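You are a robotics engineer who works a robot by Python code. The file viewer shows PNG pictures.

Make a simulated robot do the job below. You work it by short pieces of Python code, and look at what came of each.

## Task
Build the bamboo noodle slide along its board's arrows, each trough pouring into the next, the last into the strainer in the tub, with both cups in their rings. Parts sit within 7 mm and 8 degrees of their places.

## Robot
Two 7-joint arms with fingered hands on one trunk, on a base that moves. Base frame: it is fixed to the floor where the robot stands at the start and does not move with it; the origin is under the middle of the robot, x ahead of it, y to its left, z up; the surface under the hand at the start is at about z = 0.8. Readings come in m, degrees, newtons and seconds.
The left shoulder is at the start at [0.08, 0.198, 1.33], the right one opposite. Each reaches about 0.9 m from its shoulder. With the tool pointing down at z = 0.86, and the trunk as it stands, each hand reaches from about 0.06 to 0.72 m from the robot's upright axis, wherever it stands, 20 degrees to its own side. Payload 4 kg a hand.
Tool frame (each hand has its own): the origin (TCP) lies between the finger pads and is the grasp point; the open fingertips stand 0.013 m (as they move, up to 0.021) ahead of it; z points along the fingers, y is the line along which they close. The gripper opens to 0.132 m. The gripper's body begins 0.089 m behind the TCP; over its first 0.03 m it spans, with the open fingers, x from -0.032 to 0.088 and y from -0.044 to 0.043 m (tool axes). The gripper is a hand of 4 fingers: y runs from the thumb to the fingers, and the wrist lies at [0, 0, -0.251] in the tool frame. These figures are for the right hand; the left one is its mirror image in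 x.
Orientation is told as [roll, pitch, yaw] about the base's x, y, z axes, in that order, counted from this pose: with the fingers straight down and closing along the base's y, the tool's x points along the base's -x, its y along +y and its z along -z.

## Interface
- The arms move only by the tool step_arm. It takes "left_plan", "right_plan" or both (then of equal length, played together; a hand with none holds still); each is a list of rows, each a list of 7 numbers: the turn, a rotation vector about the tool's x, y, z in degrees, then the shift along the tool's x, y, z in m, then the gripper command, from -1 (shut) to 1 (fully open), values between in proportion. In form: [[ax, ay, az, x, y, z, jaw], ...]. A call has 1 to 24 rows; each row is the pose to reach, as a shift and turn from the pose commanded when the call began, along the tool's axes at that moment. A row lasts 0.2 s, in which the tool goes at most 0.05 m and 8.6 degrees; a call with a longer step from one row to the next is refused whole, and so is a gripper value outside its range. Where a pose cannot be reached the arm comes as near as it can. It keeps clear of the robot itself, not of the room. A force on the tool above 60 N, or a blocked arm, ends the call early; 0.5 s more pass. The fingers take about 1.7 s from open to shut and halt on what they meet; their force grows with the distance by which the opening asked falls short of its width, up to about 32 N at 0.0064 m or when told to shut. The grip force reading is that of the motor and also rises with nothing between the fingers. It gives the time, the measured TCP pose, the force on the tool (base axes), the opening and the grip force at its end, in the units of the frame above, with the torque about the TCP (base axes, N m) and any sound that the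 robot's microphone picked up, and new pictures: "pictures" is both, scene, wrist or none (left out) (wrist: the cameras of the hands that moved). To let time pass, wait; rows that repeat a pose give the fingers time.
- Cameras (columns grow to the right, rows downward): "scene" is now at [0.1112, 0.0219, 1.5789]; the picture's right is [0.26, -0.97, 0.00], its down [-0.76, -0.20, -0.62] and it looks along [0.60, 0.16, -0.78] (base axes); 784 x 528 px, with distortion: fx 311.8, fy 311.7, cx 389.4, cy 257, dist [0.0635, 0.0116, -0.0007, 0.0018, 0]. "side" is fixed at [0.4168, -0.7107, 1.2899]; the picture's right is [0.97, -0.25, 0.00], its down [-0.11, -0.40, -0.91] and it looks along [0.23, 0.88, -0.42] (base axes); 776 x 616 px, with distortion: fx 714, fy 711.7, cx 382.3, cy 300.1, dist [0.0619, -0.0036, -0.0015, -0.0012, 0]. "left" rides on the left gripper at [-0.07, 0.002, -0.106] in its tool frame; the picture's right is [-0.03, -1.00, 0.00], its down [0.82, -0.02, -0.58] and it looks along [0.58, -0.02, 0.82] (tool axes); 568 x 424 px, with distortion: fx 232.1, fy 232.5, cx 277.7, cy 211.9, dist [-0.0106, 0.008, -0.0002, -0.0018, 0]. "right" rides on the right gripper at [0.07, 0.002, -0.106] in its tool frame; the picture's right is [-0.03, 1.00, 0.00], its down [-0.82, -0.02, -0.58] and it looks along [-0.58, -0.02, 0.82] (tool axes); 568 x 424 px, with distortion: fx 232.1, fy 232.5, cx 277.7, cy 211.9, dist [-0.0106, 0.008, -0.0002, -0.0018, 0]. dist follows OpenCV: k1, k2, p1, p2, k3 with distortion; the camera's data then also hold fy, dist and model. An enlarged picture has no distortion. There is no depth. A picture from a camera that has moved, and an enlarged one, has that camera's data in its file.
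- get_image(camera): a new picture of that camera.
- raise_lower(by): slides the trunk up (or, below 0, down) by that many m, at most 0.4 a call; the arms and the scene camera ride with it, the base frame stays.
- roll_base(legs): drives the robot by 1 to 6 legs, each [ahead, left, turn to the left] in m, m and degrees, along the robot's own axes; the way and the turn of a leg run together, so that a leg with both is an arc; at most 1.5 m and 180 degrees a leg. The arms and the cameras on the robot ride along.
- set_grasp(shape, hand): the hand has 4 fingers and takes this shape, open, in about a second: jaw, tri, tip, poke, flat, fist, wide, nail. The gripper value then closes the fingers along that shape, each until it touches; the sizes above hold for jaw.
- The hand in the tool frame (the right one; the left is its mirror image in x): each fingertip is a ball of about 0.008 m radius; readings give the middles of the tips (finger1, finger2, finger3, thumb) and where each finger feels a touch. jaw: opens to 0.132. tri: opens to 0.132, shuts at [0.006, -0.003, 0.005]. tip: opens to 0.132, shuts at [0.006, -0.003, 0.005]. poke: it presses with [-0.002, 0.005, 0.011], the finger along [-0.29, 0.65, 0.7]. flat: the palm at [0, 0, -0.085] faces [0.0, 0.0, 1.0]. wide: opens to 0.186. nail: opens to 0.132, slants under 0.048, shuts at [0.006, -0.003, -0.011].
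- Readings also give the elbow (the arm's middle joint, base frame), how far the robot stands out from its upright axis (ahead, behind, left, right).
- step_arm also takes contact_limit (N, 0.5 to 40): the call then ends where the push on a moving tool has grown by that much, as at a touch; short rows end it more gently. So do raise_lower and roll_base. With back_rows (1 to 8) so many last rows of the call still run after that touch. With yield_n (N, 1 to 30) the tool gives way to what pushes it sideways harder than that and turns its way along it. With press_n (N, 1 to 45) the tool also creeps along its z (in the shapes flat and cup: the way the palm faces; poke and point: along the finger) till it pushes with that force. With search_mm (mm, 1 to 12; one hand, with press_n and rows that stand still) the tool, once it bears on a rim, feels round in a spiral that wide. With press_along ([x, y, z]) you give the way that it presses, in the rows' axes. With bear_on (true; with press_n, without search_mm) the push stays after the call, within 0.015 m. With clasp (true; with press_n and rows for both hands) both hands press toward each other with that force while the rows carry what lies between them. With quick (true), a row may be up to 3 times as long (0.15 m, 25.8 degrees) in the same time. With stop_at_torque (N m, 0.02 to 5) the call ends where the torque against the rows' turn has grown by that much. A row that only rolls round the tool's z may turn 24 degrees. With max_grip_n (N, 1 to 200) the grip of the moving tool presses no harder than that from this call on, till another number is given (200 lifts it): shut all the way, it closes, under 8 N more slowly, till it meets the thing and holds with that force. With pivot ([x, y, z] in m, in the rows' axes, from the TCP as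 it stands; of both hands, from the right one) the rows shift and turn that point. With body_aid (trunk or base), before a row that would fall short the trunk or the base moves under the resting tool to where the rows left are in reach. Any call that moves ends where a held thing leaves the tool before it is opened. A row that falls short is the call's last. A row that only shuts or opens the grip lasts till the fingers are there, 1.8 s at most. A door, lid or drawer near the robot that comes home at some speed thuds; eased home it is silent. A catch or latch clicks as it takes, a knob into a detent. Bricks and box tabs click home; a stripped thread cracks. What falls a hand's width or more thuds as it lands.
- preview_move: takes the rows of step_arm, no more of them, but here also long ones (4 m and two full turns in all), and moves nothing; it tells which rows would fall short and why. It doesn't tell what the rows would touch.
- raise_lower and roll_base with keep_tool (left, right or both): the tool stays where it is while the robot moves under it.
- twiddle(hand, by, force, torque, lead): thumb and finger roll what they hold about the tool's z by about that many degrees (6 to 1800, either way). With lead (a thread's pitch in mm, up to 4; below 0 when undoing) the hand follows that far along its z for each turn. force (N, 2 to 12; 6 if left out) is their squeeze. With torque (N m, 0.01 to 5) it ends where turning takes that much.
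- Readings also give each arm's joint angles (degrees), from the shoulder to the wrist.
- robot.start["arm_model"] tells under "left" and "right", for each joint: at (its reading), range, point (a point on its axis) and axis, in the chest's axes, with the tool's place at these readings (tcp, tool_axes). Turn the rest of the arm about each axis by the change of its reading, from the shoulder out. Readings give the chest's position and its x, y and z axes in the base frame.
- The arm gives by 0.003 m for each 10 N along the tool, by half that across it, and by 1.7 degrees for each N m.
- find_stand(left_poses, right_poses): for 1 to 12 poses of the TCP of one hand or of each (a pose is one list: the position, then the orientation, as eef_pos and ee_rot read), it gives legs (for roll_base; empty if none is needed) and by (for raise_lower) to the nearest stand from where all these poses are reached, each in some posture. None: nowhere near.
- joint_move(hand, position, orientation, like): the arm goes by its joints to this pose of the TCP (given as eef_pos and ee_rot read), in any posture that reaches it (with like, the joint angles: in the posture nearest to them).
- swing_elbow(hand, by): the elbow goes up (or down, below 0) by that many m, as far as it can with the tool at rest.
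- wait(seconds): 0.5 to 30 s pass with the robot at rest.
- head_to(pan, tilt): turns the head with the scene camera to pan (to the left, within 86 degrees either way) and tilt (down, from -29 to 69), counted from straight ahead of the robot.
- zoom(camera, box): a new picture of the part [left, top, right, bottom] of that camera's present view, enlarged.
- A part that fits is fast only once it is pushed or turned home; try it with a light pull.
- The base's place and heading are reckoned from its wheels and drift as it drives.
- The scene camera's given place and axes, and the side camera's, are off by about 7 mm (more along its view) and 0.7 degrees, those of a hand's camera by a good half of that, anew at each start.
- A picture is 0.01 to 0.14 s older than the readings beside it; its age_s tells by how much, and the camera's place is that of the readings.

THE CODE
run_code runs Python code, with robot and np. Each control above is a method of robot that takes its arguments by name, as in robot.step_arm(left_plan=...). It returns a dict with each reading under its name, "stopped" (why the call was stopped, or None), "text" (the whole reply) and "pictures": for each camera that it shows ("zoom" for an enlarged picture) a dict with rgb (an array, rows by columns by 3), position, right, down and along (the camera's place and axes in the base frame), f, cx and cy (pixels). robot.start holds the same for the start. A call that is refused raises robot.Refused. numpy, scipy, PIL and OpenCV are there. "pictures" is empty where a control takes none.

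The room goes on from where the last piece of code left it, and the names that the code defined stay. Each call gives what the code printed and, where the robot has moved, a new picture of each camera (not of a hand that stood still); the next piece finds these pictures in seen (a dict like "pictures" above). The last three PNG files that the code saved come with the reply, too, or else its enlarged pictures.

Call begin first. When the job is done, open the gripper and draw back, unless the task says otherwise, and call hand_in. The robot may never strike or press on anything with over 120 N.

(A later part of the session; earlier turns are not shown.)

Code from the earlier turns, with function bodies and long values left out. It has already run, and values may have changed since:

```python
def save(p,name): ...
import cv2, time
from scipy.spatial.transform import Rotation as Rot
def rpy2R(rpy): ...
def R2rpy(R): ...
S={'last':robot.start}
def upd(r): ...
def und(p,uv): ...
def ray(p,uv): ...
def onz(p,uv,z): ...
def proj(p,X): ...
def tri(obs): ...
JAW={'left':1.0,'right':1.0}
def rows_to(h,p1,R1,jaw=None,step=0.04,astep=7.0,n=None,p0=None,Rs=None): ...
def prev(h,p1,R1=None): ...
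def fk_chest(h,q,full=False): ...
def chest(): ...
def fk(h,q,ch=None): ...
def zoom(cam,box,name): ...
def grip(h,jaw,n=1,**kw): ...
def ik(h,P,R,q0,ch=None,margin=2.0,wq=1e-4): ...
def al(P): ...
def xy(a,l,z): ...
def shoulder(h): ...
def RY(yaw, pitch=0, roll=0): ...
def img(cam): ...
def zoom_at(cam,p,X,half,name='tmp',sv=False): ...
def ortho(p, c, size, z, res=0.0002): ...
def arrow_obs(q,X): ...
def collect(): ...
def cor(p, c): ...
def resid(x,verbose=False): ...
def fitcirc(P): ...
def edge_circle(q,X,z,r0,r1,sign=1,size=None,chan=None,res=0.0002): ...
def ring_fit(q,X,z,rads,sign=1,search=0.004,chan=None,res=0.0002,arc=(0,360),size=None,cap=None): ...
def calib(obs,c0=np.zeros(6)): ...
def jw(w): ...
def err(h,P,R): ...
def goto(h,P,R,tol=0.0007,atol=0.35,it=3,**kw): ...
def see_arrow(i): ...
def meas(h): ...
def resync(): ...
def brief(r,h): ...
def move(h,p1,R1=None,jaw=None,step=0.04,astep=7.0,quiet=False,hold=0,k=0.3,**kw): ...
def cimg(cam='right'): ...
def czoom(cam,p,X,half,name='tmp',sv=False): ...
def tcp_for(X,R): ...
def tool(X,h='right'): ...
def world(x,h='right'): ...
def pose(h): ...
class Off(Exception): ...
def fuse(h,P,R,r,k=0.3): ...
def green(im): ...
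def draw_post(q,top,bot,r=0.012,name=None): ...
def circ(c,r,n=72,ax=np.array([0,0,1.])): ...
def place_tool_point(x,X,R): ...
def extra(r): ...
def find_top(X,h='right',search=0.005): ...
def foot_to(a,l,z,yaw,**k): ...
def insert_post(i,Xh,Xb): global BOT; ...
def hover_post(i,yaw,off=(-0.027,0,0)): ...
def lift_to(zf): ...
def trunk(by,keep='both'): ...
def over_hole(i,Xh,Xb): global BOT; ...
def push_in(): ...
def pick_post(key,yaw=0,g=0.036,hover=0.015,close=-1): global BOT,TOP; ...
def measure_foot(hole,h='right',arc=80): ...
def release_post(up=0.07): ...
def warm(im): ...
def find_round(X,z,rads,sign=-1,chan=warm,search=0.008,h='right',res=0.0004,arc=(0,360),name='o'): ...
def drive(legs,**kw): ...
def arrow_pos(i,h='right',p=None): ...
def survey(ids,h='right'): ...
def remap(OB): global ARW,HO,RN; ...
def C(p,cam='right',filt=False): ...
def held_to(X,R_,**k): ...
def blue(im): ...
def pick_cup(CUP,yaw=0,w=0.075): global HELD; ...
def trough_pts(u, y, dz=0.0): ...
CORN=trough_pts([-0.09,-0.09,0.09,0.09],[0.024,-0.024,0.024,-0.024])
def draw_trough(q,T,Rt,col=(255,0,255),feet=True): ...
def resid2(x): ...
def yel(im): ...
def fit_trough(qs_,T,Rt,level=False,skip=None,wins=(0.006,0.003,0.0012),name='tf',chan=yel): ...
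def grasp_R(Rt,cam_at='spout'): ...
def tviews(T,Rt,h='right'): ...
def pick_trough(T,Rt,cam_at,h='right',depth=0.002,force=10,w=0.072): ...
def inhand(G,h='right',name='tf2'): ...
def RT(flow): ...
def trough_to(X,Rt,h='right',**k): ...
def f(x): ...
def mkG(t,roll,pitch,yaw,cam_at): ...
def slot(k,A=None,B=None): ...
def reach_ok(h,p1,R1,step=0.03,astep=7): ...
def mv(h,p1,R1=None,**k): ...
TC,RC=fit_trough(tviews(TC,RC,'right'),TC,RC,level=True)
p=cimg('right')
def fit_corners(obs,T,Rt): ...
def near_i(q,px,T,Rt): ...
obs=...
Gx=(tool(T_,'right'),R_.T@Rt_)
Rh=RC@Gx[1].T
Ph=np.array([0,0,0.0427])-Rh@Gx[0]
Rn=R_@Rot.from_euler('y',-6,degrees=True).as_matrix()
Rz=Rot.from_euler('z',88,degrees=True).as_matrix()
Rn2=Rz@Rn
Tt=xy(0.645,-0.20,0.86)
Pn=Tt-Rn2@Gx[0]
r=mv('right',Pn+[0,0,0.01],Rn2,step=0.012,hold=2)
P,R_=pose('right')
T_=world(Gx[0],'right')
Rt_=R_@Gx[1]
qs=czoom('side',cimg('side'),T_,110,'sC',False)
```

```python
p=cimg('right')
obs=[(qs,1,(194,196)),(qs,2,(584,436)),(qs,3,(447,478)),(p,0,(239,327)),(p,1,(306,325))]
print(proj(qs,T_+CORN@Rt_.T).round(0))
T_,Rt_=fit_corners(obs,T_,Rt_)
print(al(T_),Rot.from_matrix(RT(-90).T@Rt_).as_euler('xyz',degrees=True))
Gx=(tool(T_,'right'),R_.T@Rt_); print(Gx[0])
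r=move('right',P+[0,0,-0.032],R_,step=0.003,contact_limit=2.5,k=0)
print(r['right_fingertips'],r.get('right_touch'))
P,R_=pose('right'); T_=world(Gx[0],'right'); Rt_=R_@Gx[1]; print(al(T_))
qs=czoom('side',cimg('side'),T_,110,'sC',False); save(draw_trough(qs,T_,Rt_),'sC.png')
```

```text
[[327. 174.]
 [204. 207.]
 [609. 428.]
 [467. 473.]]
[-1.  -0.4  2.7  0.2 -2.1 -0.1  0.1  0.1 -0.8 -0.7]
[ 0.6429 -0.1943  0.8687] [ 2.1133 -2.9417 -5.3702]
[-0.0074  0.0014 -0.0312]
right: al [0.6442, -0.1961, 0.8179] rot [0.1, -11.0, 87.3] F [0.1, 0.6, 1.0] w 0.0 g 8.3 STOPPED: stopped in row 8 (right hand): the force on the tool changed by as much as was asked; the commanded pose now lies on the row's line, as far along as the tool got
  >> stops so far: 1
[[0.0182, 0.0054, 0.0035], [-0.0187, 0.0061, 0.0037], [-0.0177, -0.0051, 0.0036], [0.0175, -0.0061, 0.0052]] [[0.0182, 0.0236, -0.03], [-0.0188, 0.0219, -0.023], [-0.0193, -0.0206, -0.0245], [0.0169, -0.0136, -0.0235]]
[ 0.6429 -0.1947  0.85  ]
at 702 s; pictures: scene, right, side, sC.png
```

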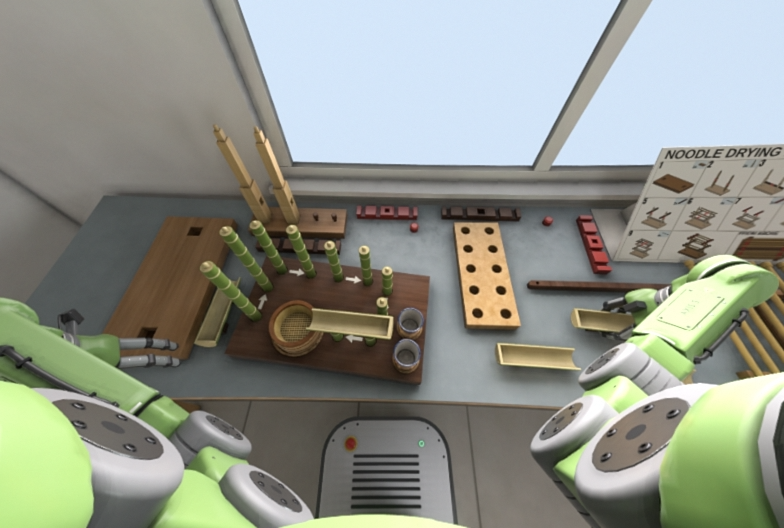

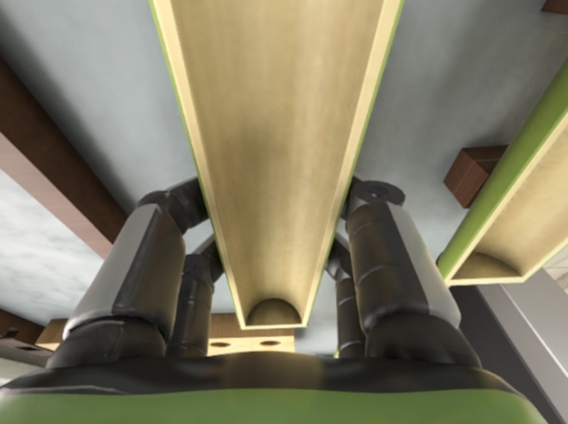

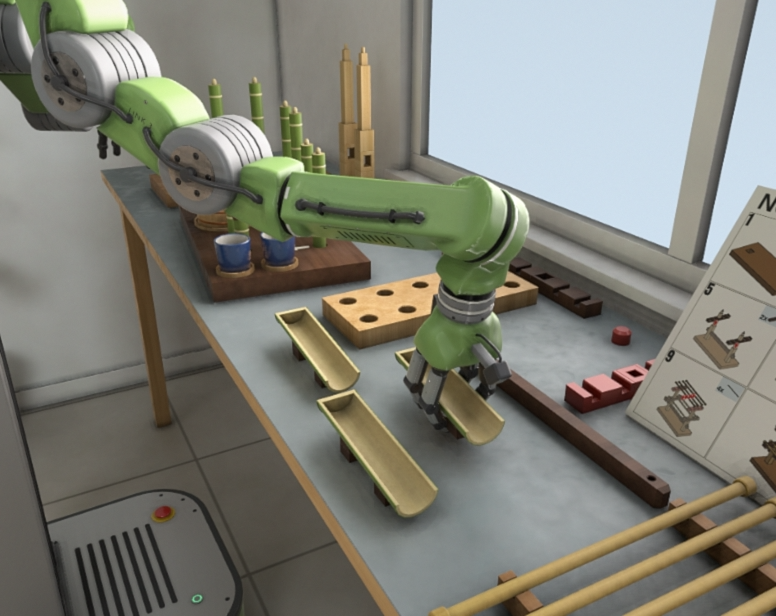

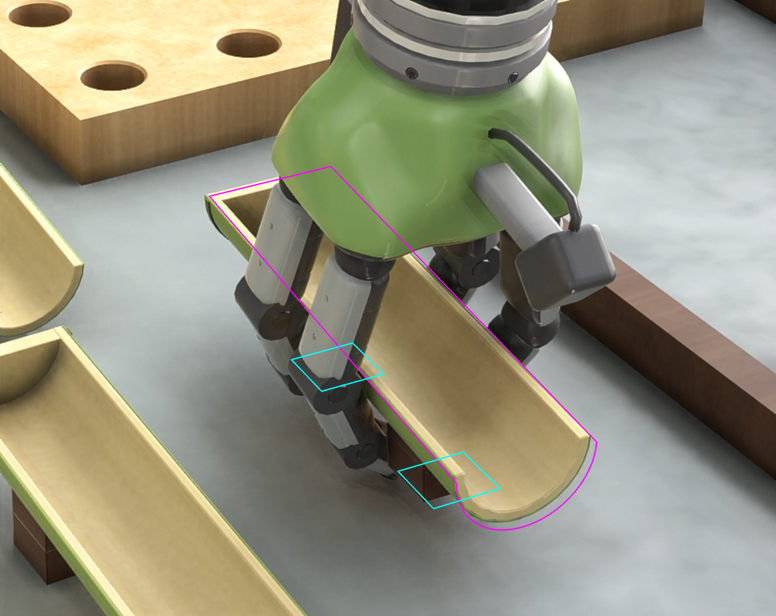

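```python
def open_slow(h,ws,**k):
    rows=[[0,0,0,0,0,0,float(jw(w))] for w in ws]; JAW[h]=rows[-1][-1]
    r=upd(robot.step_arm(**{h+'_plan':rows},**k)); brief(r,h); print(r[h+'_fingertips'],r.get(h+'_touch')); extra(r); return r
r=open_slow('right',[0.004,0.008,0.012,0.016,0.020,0.020])
qs=czoom('side',cimg('side'),T_,110,'sC',False); save(qs['rgb'],'sC.png')
```

```text
right: al [0.6451, -0.1956, 0.8178] rot [0.1, -11.0, 87.3] F [0.0, 0.3, 1.3] w 0.0216 g 0.1 Fm [-0.28, -0.03, -0.04]
[[0.0177, 0.018, 0.0055], [-0.0184, 0.0184, 0.0043], [-0.018, -0.0178, 0.0055], [0.0179, -0.0183, 0.005]] [[0.023, 0.0169, 0.0137], None, None, [0.0225, -0.0207, 0.0135]]
  >> stops so far: 1
at 705 s; pictures: scene, right, side, sC.png
```

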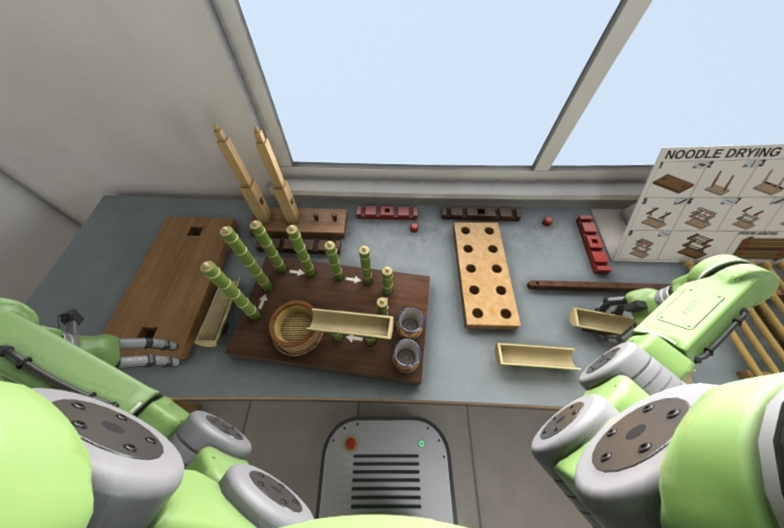

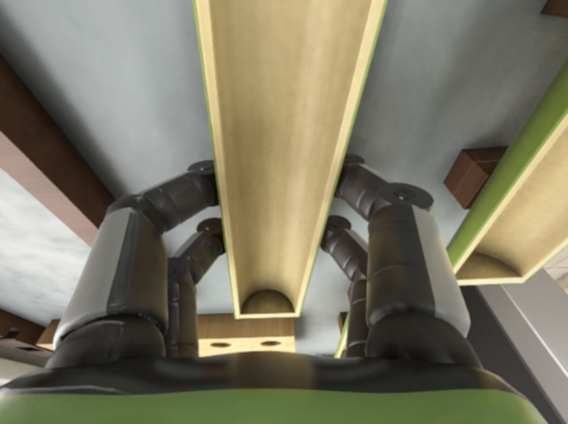

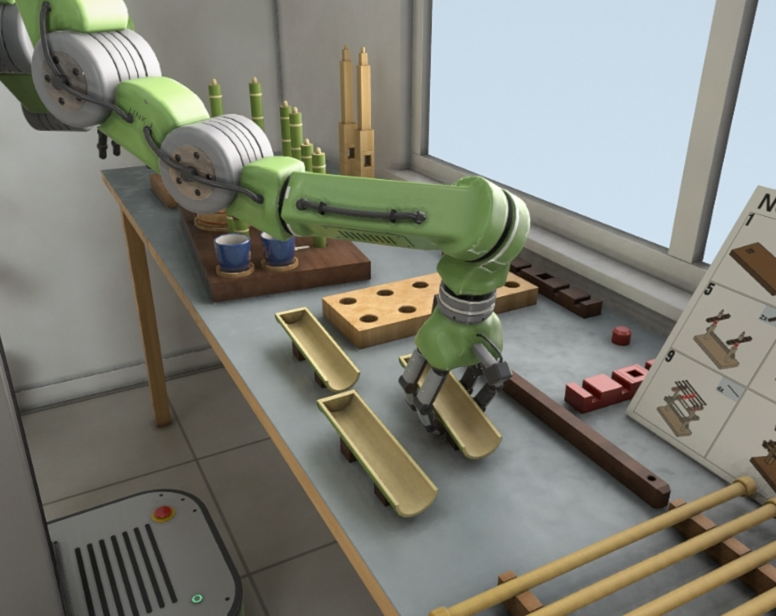

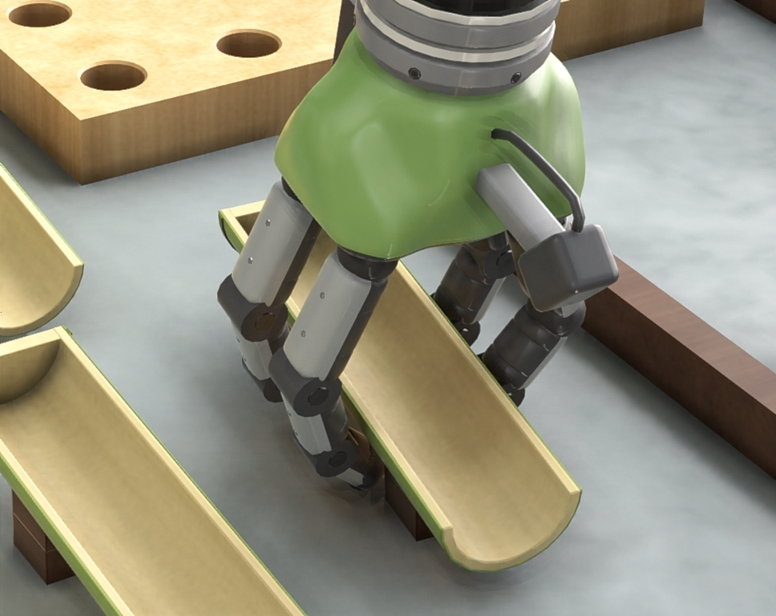

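```python
P,R_=pose('right')
mv('right',P+[0,0,0.002],R_,step=0.002,k=0)
r=open_slow('right',[0.028,0.036,0.044,0.052,0.060,0.068,0.072,0.072])
mv('right',P+[0,0,0.05],R_,step=0.008,contact_limit=2.5,k=0.3)
TC=xy(0.644,-0.197,0.8398); RC=RT(-92)
mv('right',TC+RC@[0.045,0,0.07],grasp_R(RC,'spout'),step=0.02,hold=2)
TC,RC=fit_trough(tviews(TC,RC,'right'),TC,RC,level=True,wins=(0.012,0.006,0.003,0.0012))
```

```text
right: al [0.6452, -0.1967, 0.8196] rot [0.1, -11.0, 87.3] F [-0.3, -0.4, 0.0] w 0.0186 g 0.0
  >> stops so far: 1
right: al [0.645, -0.1969, 0.8196] rot [0.1, -11.1, 87.3] F [-0.4, -0.1, 0.0] w 0.0715 g 0.0 Fm [-0.03, 0.04, 0.0]
[[0.0188, 0.0431, 0.0061], [-0.0178, 0.0439, 0.0061], [-0.0189, -0.0445, 0.0051], [0.0179, -0.0442, 0.005]] None
  >> stops so far: 1
right: al [0.643, -0.1969, 0.8679] rot [-0.0, -11.0, 87.3] F [-0.3, -0.7, 0.7] w 0.0716 g 0.0
  >> stops so far: 1
right: al [0.6425, -0.2429, 0.9109] rot [-0.2, -5.0, 88.1] F [0.0, -0.5, -0.2] w 0.0716 g 0.1 Fm [0.1, 0.14, 0.32]
  >> stops so far: 1
trough [ 0.6453 -0.1953  0.8386] rpy [ -0.    -0.   -97.82] n 151 med px 0.22 shift mm [ 0.9  2.  -1.2]
at 713 s; pictures: scene, right, side, tf.png
```

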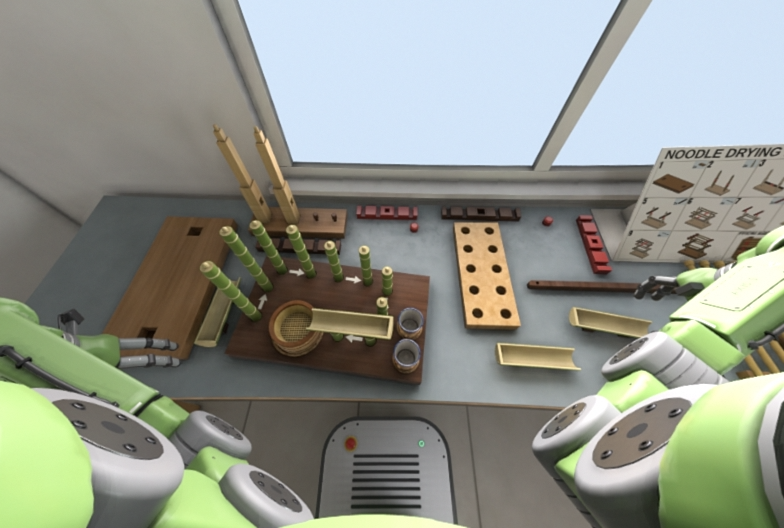

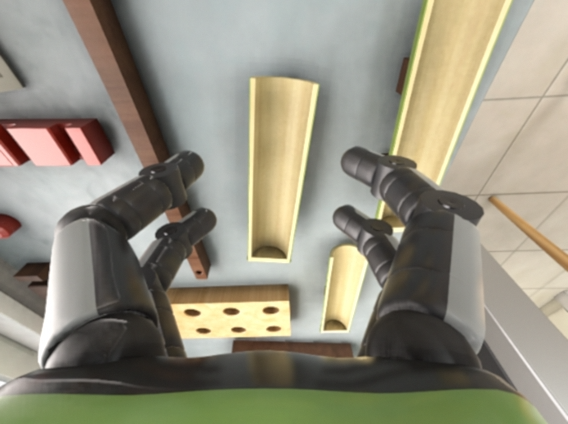

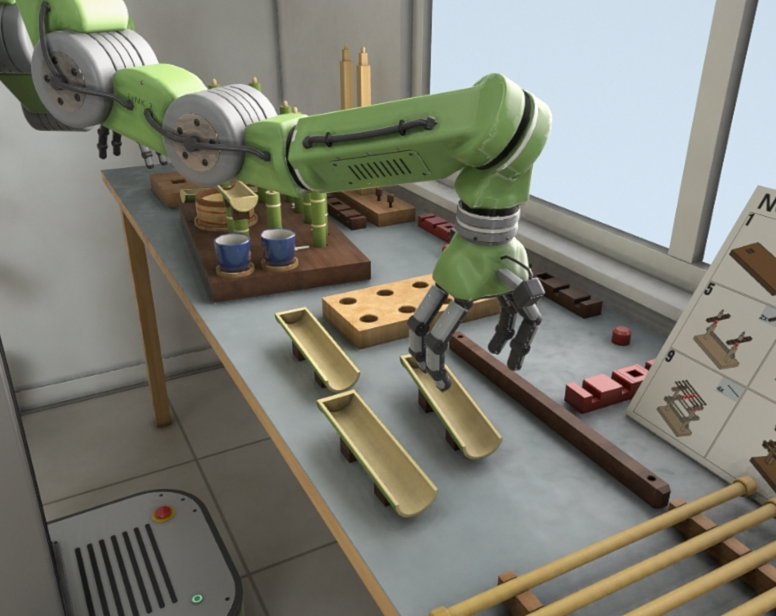

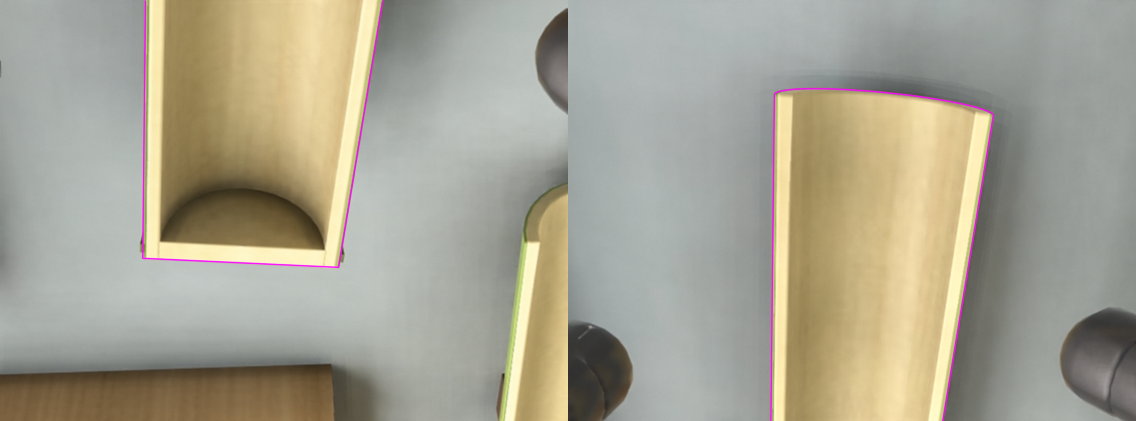

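```python
Rg=grasp_R(RC,'spout')
mv('right',TC+[0,0,0.03],Rg,step=0.02,k=0,hold=2)
mv('right',TC+[0,0,0.0038],Rg,step=0.006,contact_limit=3,k=0)
r=grip('right',jw(0.056),n=2)
r=grip('right',-1,n=4,max_grip_n=5); print(r.get('right_touch'))
qs=czoom('side',cimg('side'),TC,90,'sC',False); save(draw_trough(qs,TC,RC),'sC.png')
vs=tviews(TC,RC,'right'); save(np.hstack([draw_trough(v,TC,RC,feet=False) for v in vs]),'w5.png')
```

```text
right: al [0.6457, -0.1937, 0.8679] rot [0.1, -4.9, 82.4] F [-0.8, -0.1, 0.4] w 0.0716 g 0.0 Fm [-0.17, 0.04, 0.33]
  >> stops so far: 1
right: al [0.6469, -0.1934, 0.8417] rot [0.1, -4.9, 82.4] F [-0.2, 1.0, -0.4] w 0.0716 g 0.1
  >> stops so far: 1
right: al [0.6468, -0.1934, 0.8418] rot [0.1, -4.9, 82.4] F [0.5, -0.1, -0.7] w 0.0559 g 0.1 Fm [-0.13, 0.01, 0.09]
  tips [[0.0184, 0.0353, 0.0046], [-0.018, 0.0361, 0.005], [-0.0185, -0.0363, 0.0049], [0.0183, -0.0362, 0.0046]]
  >> stops so far: 1
right: al [0.6468, -0.1934, 0.8416] rot [0.1, -4.9, 82.4] F [0.3, 0.2, 0.1] w 0.0417 g 4.6 Fm [-0.06, -0.08, 0.24]
  tips [[0.0183, 0.0293, 0.0042], [-0.0178, 0.0289, 0.0054], [-0.0178, -0.0285, 0.0047], [0.0188, -0.0283, 0.0045]]
  >> stops so far: 1
[[0.0188, 0.024, 0.0037], [-0.0178, 0.0224, 0.0038], [-0.0176, -0.0237, 0.0043], [0.0184, -0.0231, 0.0042]]
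at 719 s; pictures: scene, right, side, sC.png, w5.png
```

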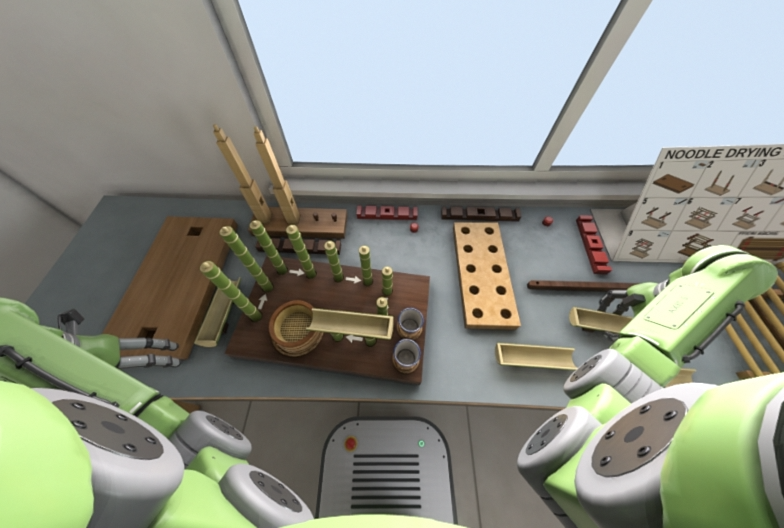

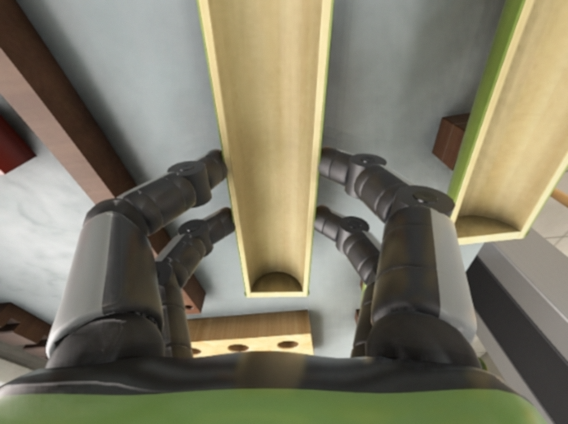

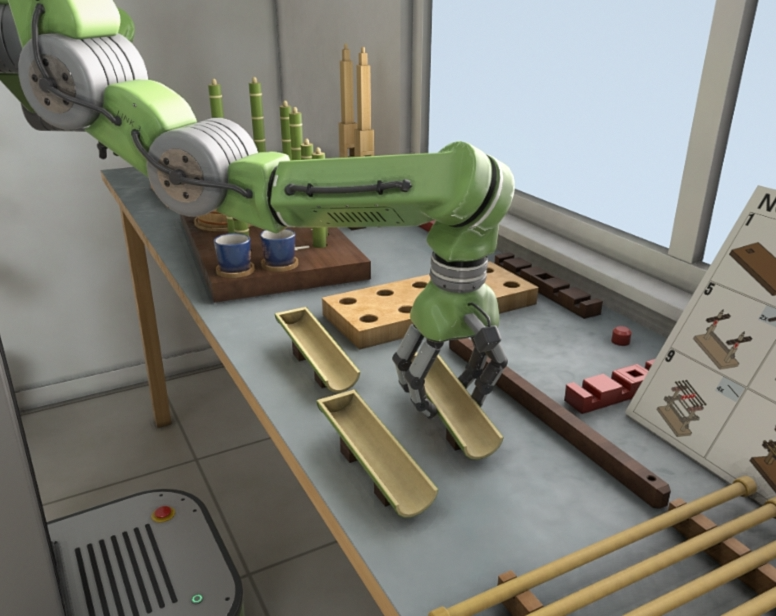

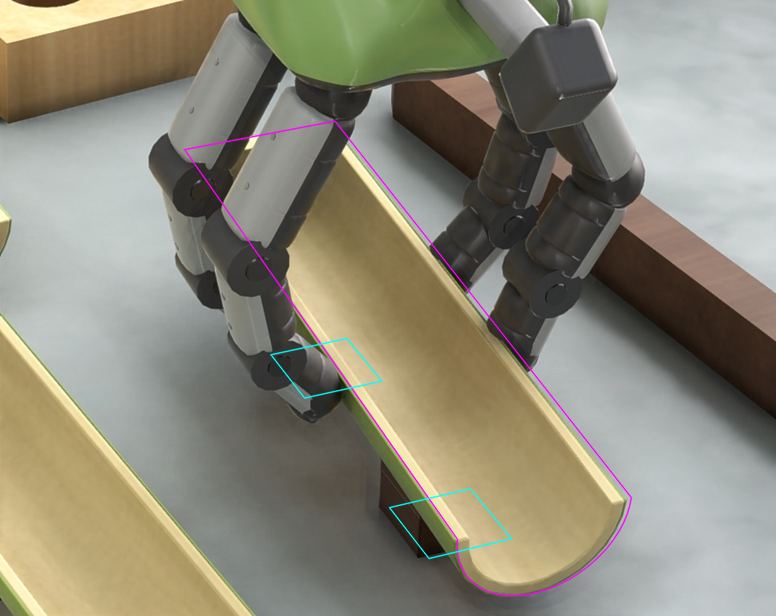

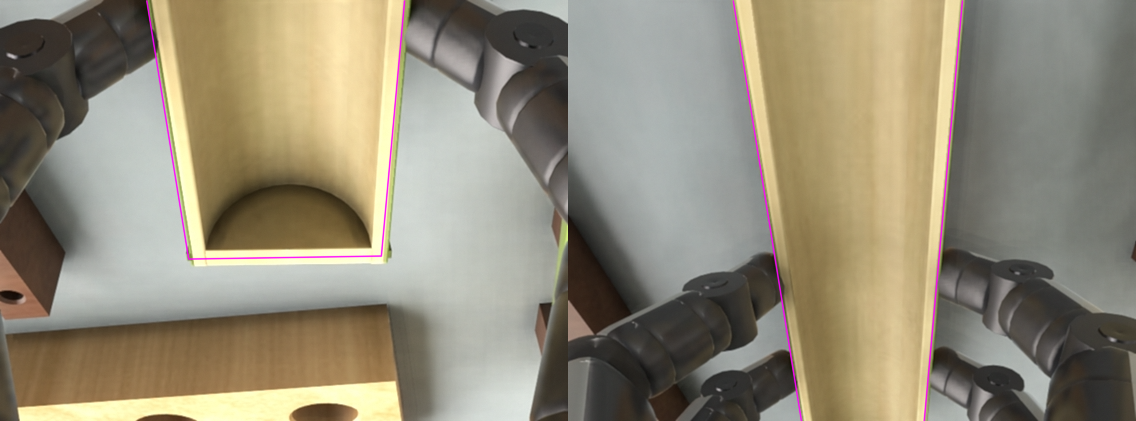

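```python
r=grip('right',-1,n=2,max_grip_n=7); print(r.get('right_touch'))
P,R_=pose('right'); G0=(tool(TC,'right'),R_.T@RC); print(G0[0])
r=mv('right',P+[0,0,0.035],R_,step=0.007,hold=3,k=0); print(r.get('right_touch'), r['right_fingertips'])
G1=inhand(G0)
print(Rot.from_matrix(grasp_R(np.eye(3),'spout')@G1[1]).as_euler('xyz',degrees=True))
```

```text
right: al [0.6468, -0.1934, 0.8416] rot [0.1, -4.9, 82.4] F [0.7, 0.8, 1.0] w 0.0417 g 6.6 Fm [-0.05, 0.03, -0.25]
  tips [[0.0181, 0.0282, 0.0054], [-0.0182, 0.0286, 0.0053], [-0.0178, -0.0285, 0.0047], [0.0188, -0.0283, 0.0045]]
  >> stops so far: 1
[[0.0189, 0.0234, 0.0045], [-0.0182, 0.0229, 0.0042], [-0.0185, -0.0235, 0.0041], [0.0181, -0.0229, 0.0041]]
[ 0.0003 -0.      0.0038]
right: al [0.6463, -0.1952, 0.8757] rot [0.1, -4.9, 82.4] F [0.4, -0.5, -0.8] w 0.0418 g 6.9 Fm [-0.09, 0.18, -0.05]
  >> stops so far: 1
[[0.0173, 0.0233, 0.0053], [-0.0181, 0.0232, 0.004], [-0.0175, -0.0231, 0.0033], [0.0178, -0.0221, 0.0042]] [[0.0181, 0.0282, 0.0054], [-0.0182, 0.0286, 0.0053], [-0.0178, -0.0285, 0.0047], [0.0188, -0.0283, 0.0045]]
trough [ 0.646  -0.1975  0.8763] rpy [ -0.36   0.66 -97.67] n 87 med px 0.19 shift mm [ 1.2 -2.   2.7]
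in hand [ 0.0022 -0.0009  0.0009] turn vs before [-0.36  0.66  0.16]
[-0.3615  0.6583  0.1537]
at 721 s; pictures: scene, right, side, tf2.png
```

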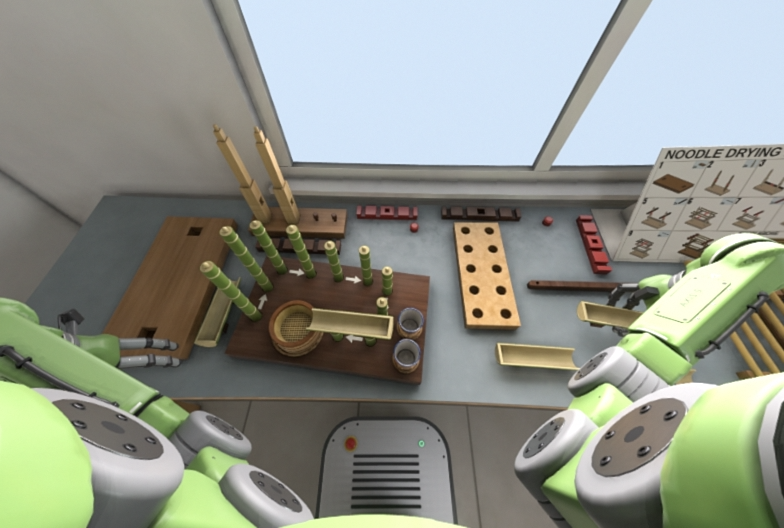

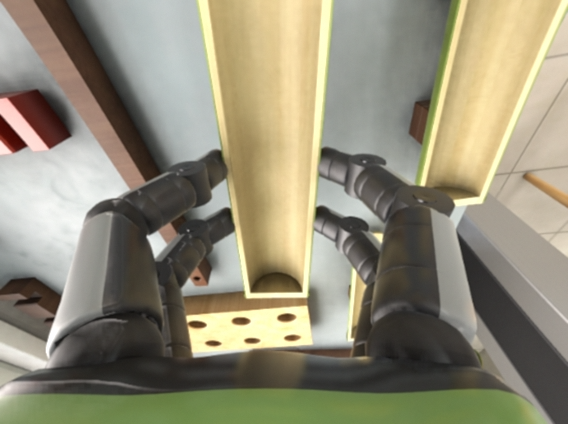

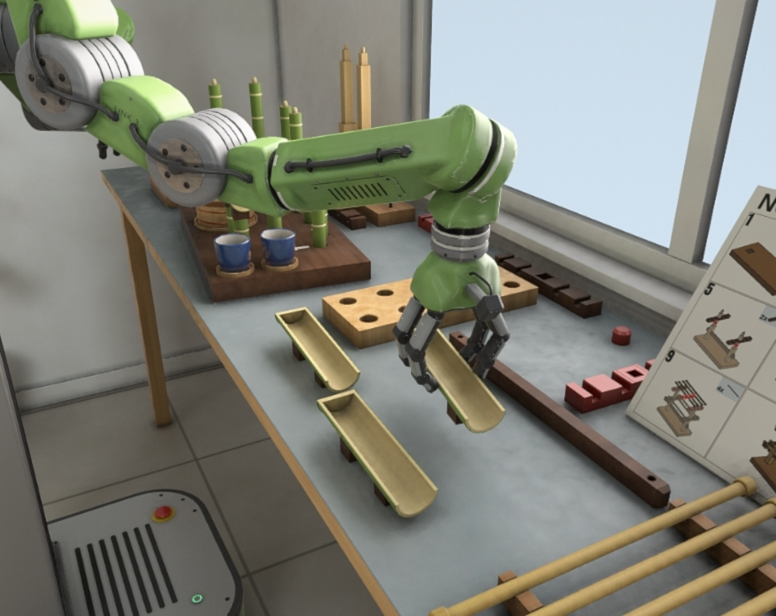

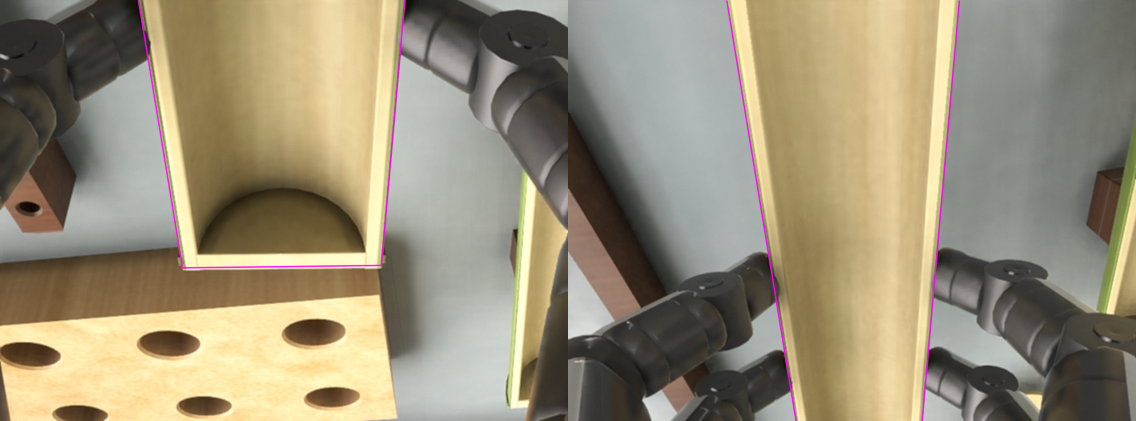

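```python
G=mkG([0.0005,0,0.002],0,0.3,0.1,'spout')
P,R_=pose('right')
mv('right',P+[0,0,0.07],R_,step=0.02)
trunk(S['last']['trunk travel left (down, up)'][1],'right')
T4,R4,A,B=slot(3); print(al(T4))
trough_to(xy(0.72,-0.02,0.99),RT(-130),step=0.03,astep=6)
trough_to(xy(0.70,0.18,1.02),RT(-175),step=0.03,astep=6)
trough_to(T4+R4@[0,0.062,0.032],R4,step=0.025,astep=5,hold=2,k=0.5)
A2,v1=find_top(A); B2,v2=find_top(B)
save(np.hstack([v1,v2]),'pegs.png'); print(np.linalg.norm(A2-B2))
```

```text
right: al [0.645, -0.1939, 0.947] rot [-0.0, -4.8, 82.4] F [0.8, 0.6, -0.6] w 0.0418 g 7.2
  >> stops so far: 1
trunk [-0.809, 0.031] None
right: al [0.646, -0.1947, 0.9446] rot [0.1, -4.9, 82.4] F [0.6, 0.1, -0.3] w 0.0418 g 7.1
left: al [0.5019, 0.8406, 0.9932] rot [0.1, 0.1, 28.8] F [-0.3, -0.5, -0.9] w 0.1317 g 0.2
  >> right hand out of reach, approached as far as the arm can: row 1 | stops so far: 1
[0.6817 0.3509 0.9837]
right: al [0.7194, -0.0199, 0.9929] rot [-0.0, -4.7, 50.0] F [-0.2, -0.9, -0.5] w 0.0427 g 7.2
  >> stops so far: 1
right: al [0.7001, 0.1802, 1.0234] rot [0.1, -4.7, 5.0] F [0.0, -0.8, -0.5] w 0.0425 g 7.1
  >> stops so far: 1
right: al [0.6726, 0.2901, 1.0176] rot [-0.3, -4.6, -7.3] F [0.2, 1.0, -1.3] w 0.0425 g 7.2 Fm [-0.08, 0.41, -0.39]
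  >> stops so far: 1
top [0.7225 0.3483 0.941 ] shift mm [1.1 2.5 0. ] r 0.0114 score 0.29
top [0.6423 0.3583 0.941 ] shift mm [0.3 2.3 0. ] r 0.0114 score 0.81
0.08079696668973499
at 732 s; pictures: scene, right, left, side, pegs.png
```

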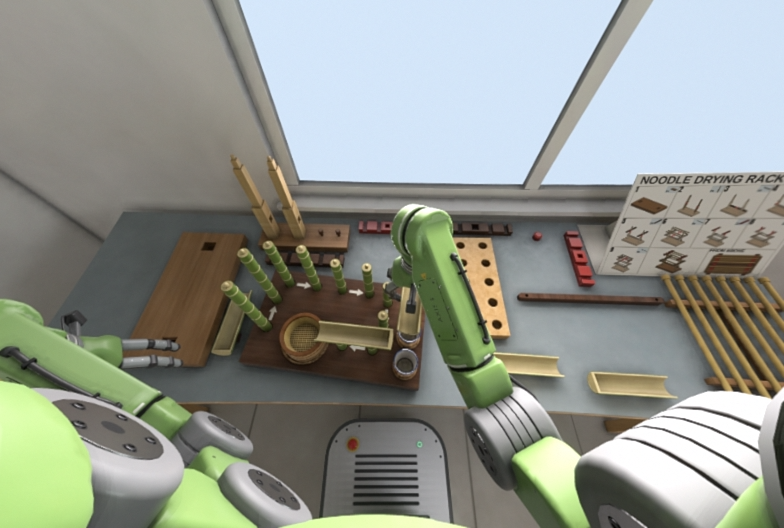

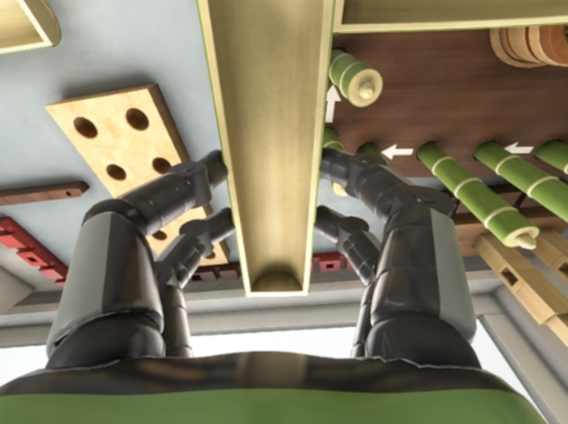

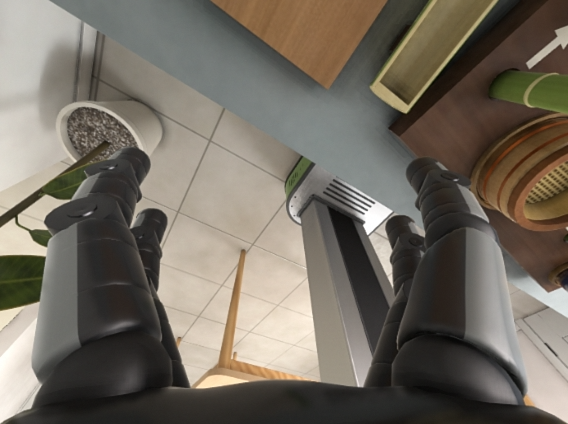

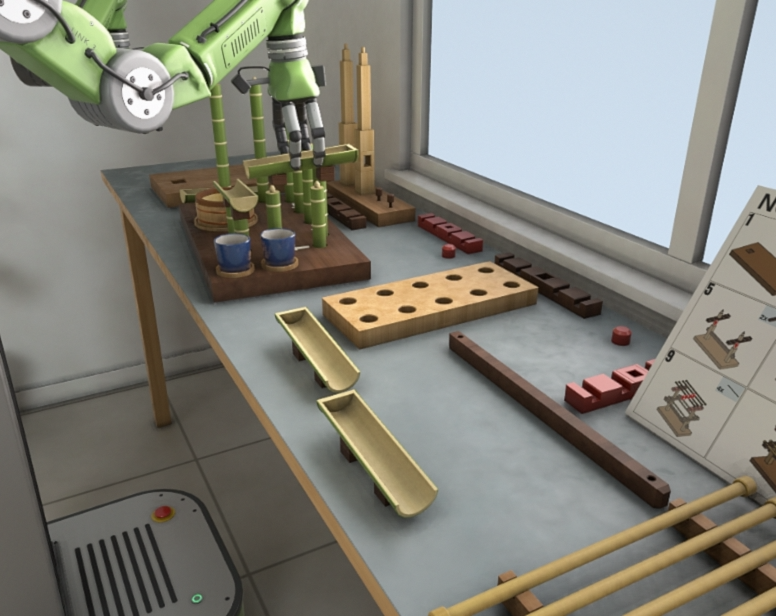

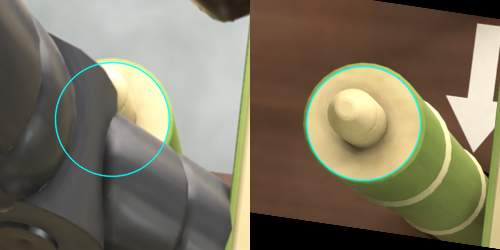

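```python
sh=B2-B; A2=A+sh*0.5+(A2-A)*0.5
T4,R4,_,_=slot(3,A2,B2); print(al(T4))
trough_to(T4+[0,0,0.03],R4,k=0,step=0.02)
trough_to(T4+[0,0,0.018],R4,k=0,step=0.006,contact_limit=3)
def side_check(Ts,As,Bs,h='right',half=65,name='s5'):
    q=czoom('side',cimg('side'),Ts+[0,0,-0.025],half,'s5',False)
    Tn=world(G[0],h); Rn=pose(h)[1]@G[1]
    vis=draw_trough(q,Tn,Rn); th=np.linspace(0,2*np.pi,40)
    for X in (As,Bs):
        pts=proj(q,X+np.c_[0.0115*np.cos(th),0.0115*np.sin(th),0*th]); cv2.polylines(vis,[(pts*16).astype(np.int32)],True,(255,0,0),1,cv2.LINE_AA,4)
        pts=proj(q,[X,X+[0,0,0.03]]); cv2.polylines(vis,[(pts*16).astype(np.int32)],False,(255,0,0),1,cv2.LINE_AA,4)
    save(vis,name+'.png'); save(q['rgb'],name+'raw.png'); return q
q=side_check(T4,A2,B2)
```

```text
[0.6822 0.3533 0.9837]
right: al [0.6832, 0.355, 1.0159] rot [0.0, -5.0, -7.3] F [0.2, 1.0, 0.2] w 0.0425 g 7.1
  >> stops so far: 1
right: al [0.6823, 0.3533, 1.0045] rot [-0.1, -5.0, -7.5] F [-0.2, -0.1, -0.3] w 0.0425 g 6.8
  >> stops so far: 1
at 735 s; pictures: scene, right, side, s5.png, s5raw.png
```

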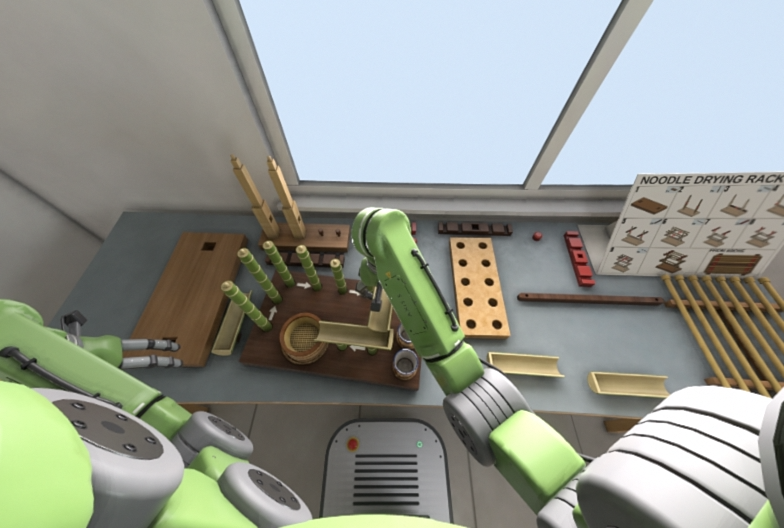

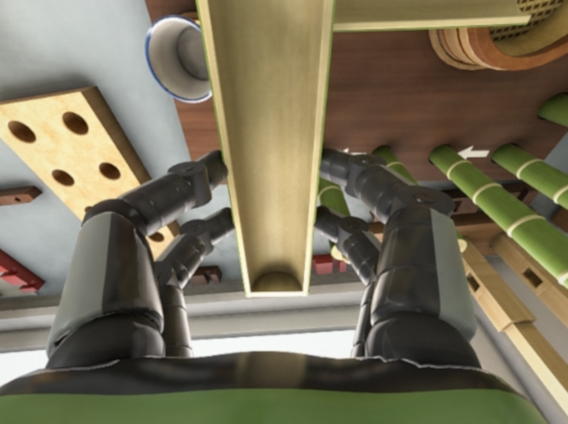

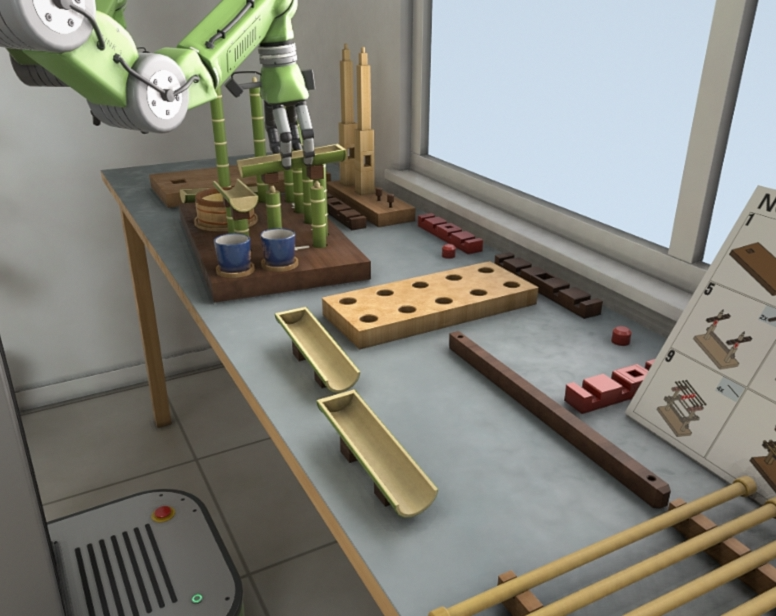

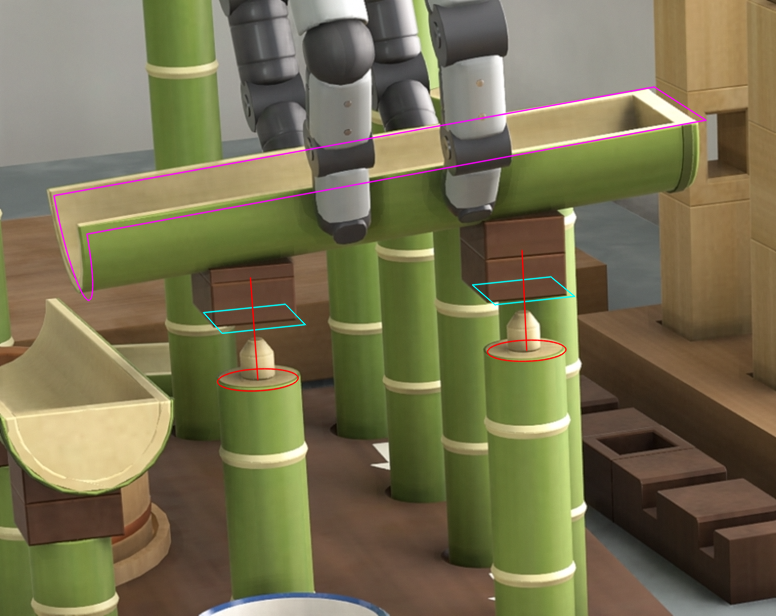

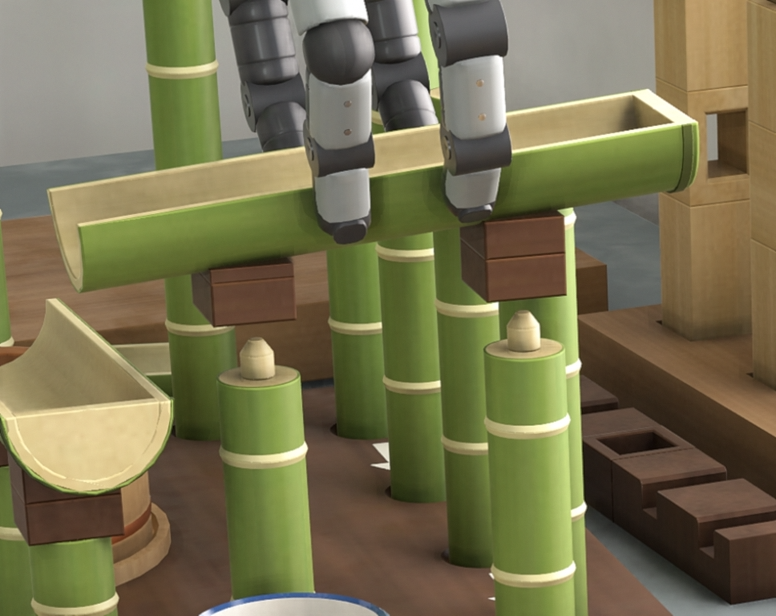

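```python
G=mkG([0.0027,0,0.001],0,-0.2,0.1,'spout')
trough_to(T4+[0,0,0.016],R4,k=0,step=0.002,contact_limit=3)
q=czoom('side',cimg('side'),T4+[0,0,-0.025],65,'s5',False); save(q['rgb'],'s5a.png')
try:
    r=trough_to(T4+[0,0,0.005],R4,k=0,step=0.002,contact_limit=3)
except Off as e: print('OFF',e)
q=czoom('side',cimg('side'),T4+[0,0,-0.025],65,'s5',False); save(q['rgb'],'s5b.png')
print(al(world(G[0],'right')))
```

```text
right: al [0.685, 0.3536, 1.0023] rot [0.0, -5.4, -7.3] F [-0.5, 0.2, 0.0] w 0.0425 g 7.6
  >> stops so far: 1
right: al [0.6857, 0.3537, 0.9903] rot [0.0, -5.4, -7.4] F [-0.2, -0.6, -0.6] w 0.0425 g 6.9
  >> stops so far: 1
[0.6822 0.3533 0.9887]
at 737 s; pictures: scene, right, side, s5a.png, s5b.png
```

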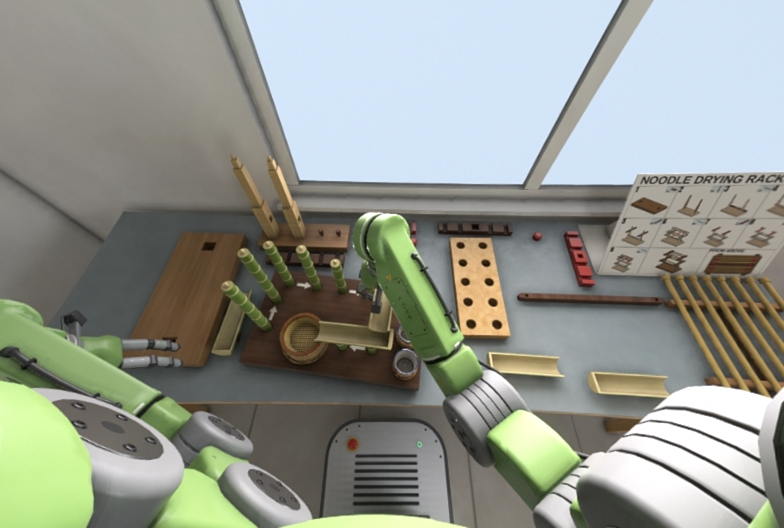

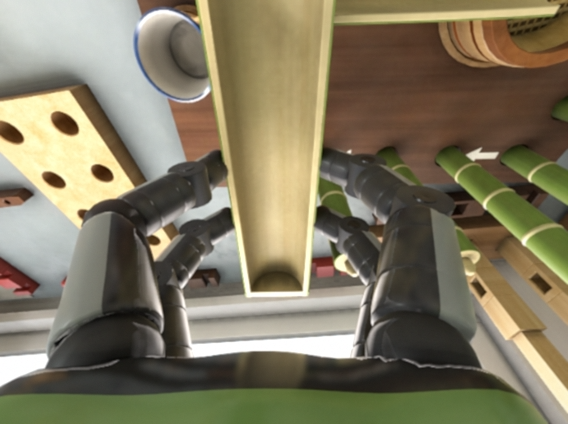

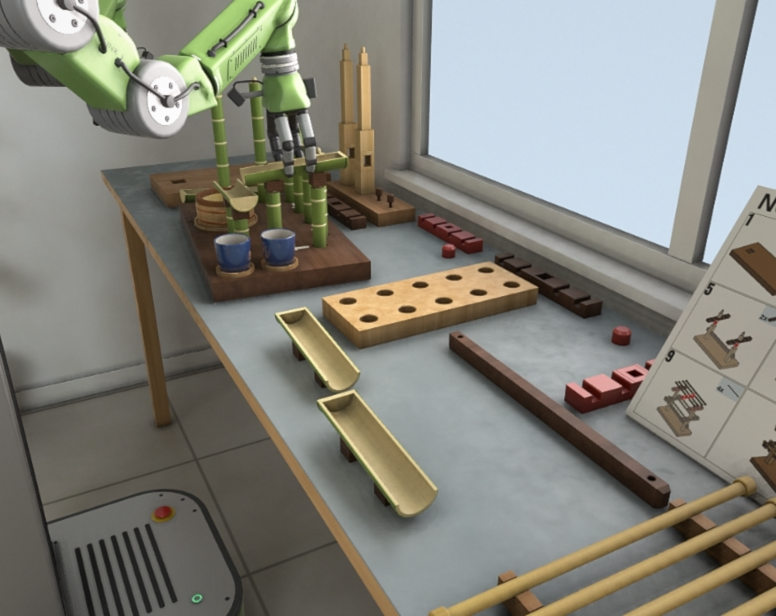

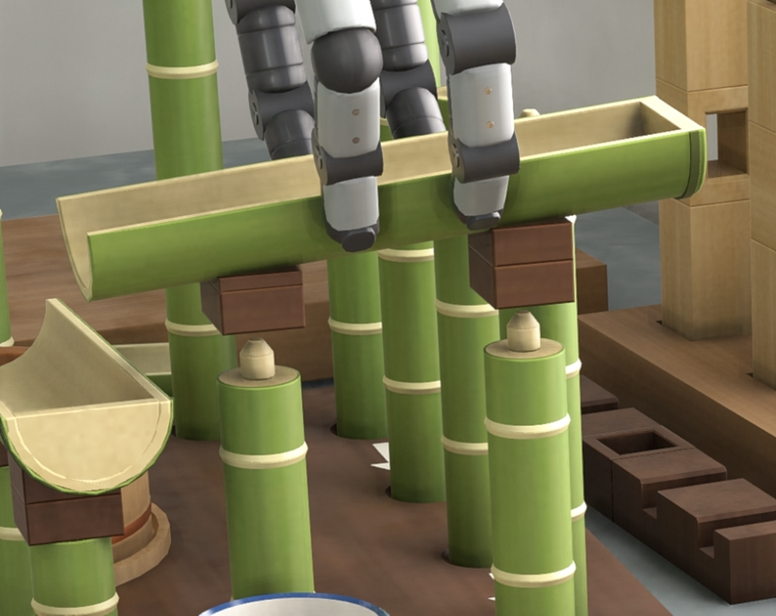

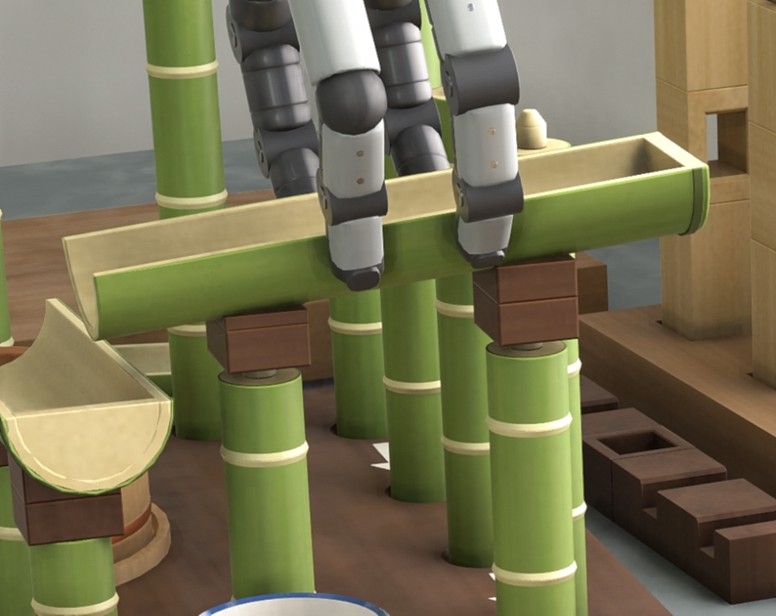

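```python
r=move('right',pose('right')[0]+[0,0,-0.008],step=0.0015,contact_limit=3,k=0)
print(al(world(G[0],'right')), r.get('right_touch'))
q=czoom('side',cimg('side'),T4+[0,0,-0.025],65,'s5',False); save(q['rgb'],'s5b.png')
```

```text
right: al [0.6853, 0.3537, 0.9854] rot [0.0, -5.4, -7.4] F [-0.8, -0.8, -0.7] w 0.0416 g 6.9 STOPPED: stopped in row 6 (right hand): the force on the tool changed by as much as was asked; the commanded pose now lies on the row's line, as far along as the tool got
  >> stops so far: 1
[0.6828 0.354  0.9842] [[0.0181, 0.023, 0.0045], [-0.0181, 0.0226, 0.0039], [-0.0185, -0.0237, 0.0031], [0.0177, -0.0225, 0.0041]]
at 739 s; pictures: scene, right, side, s5b.png
```

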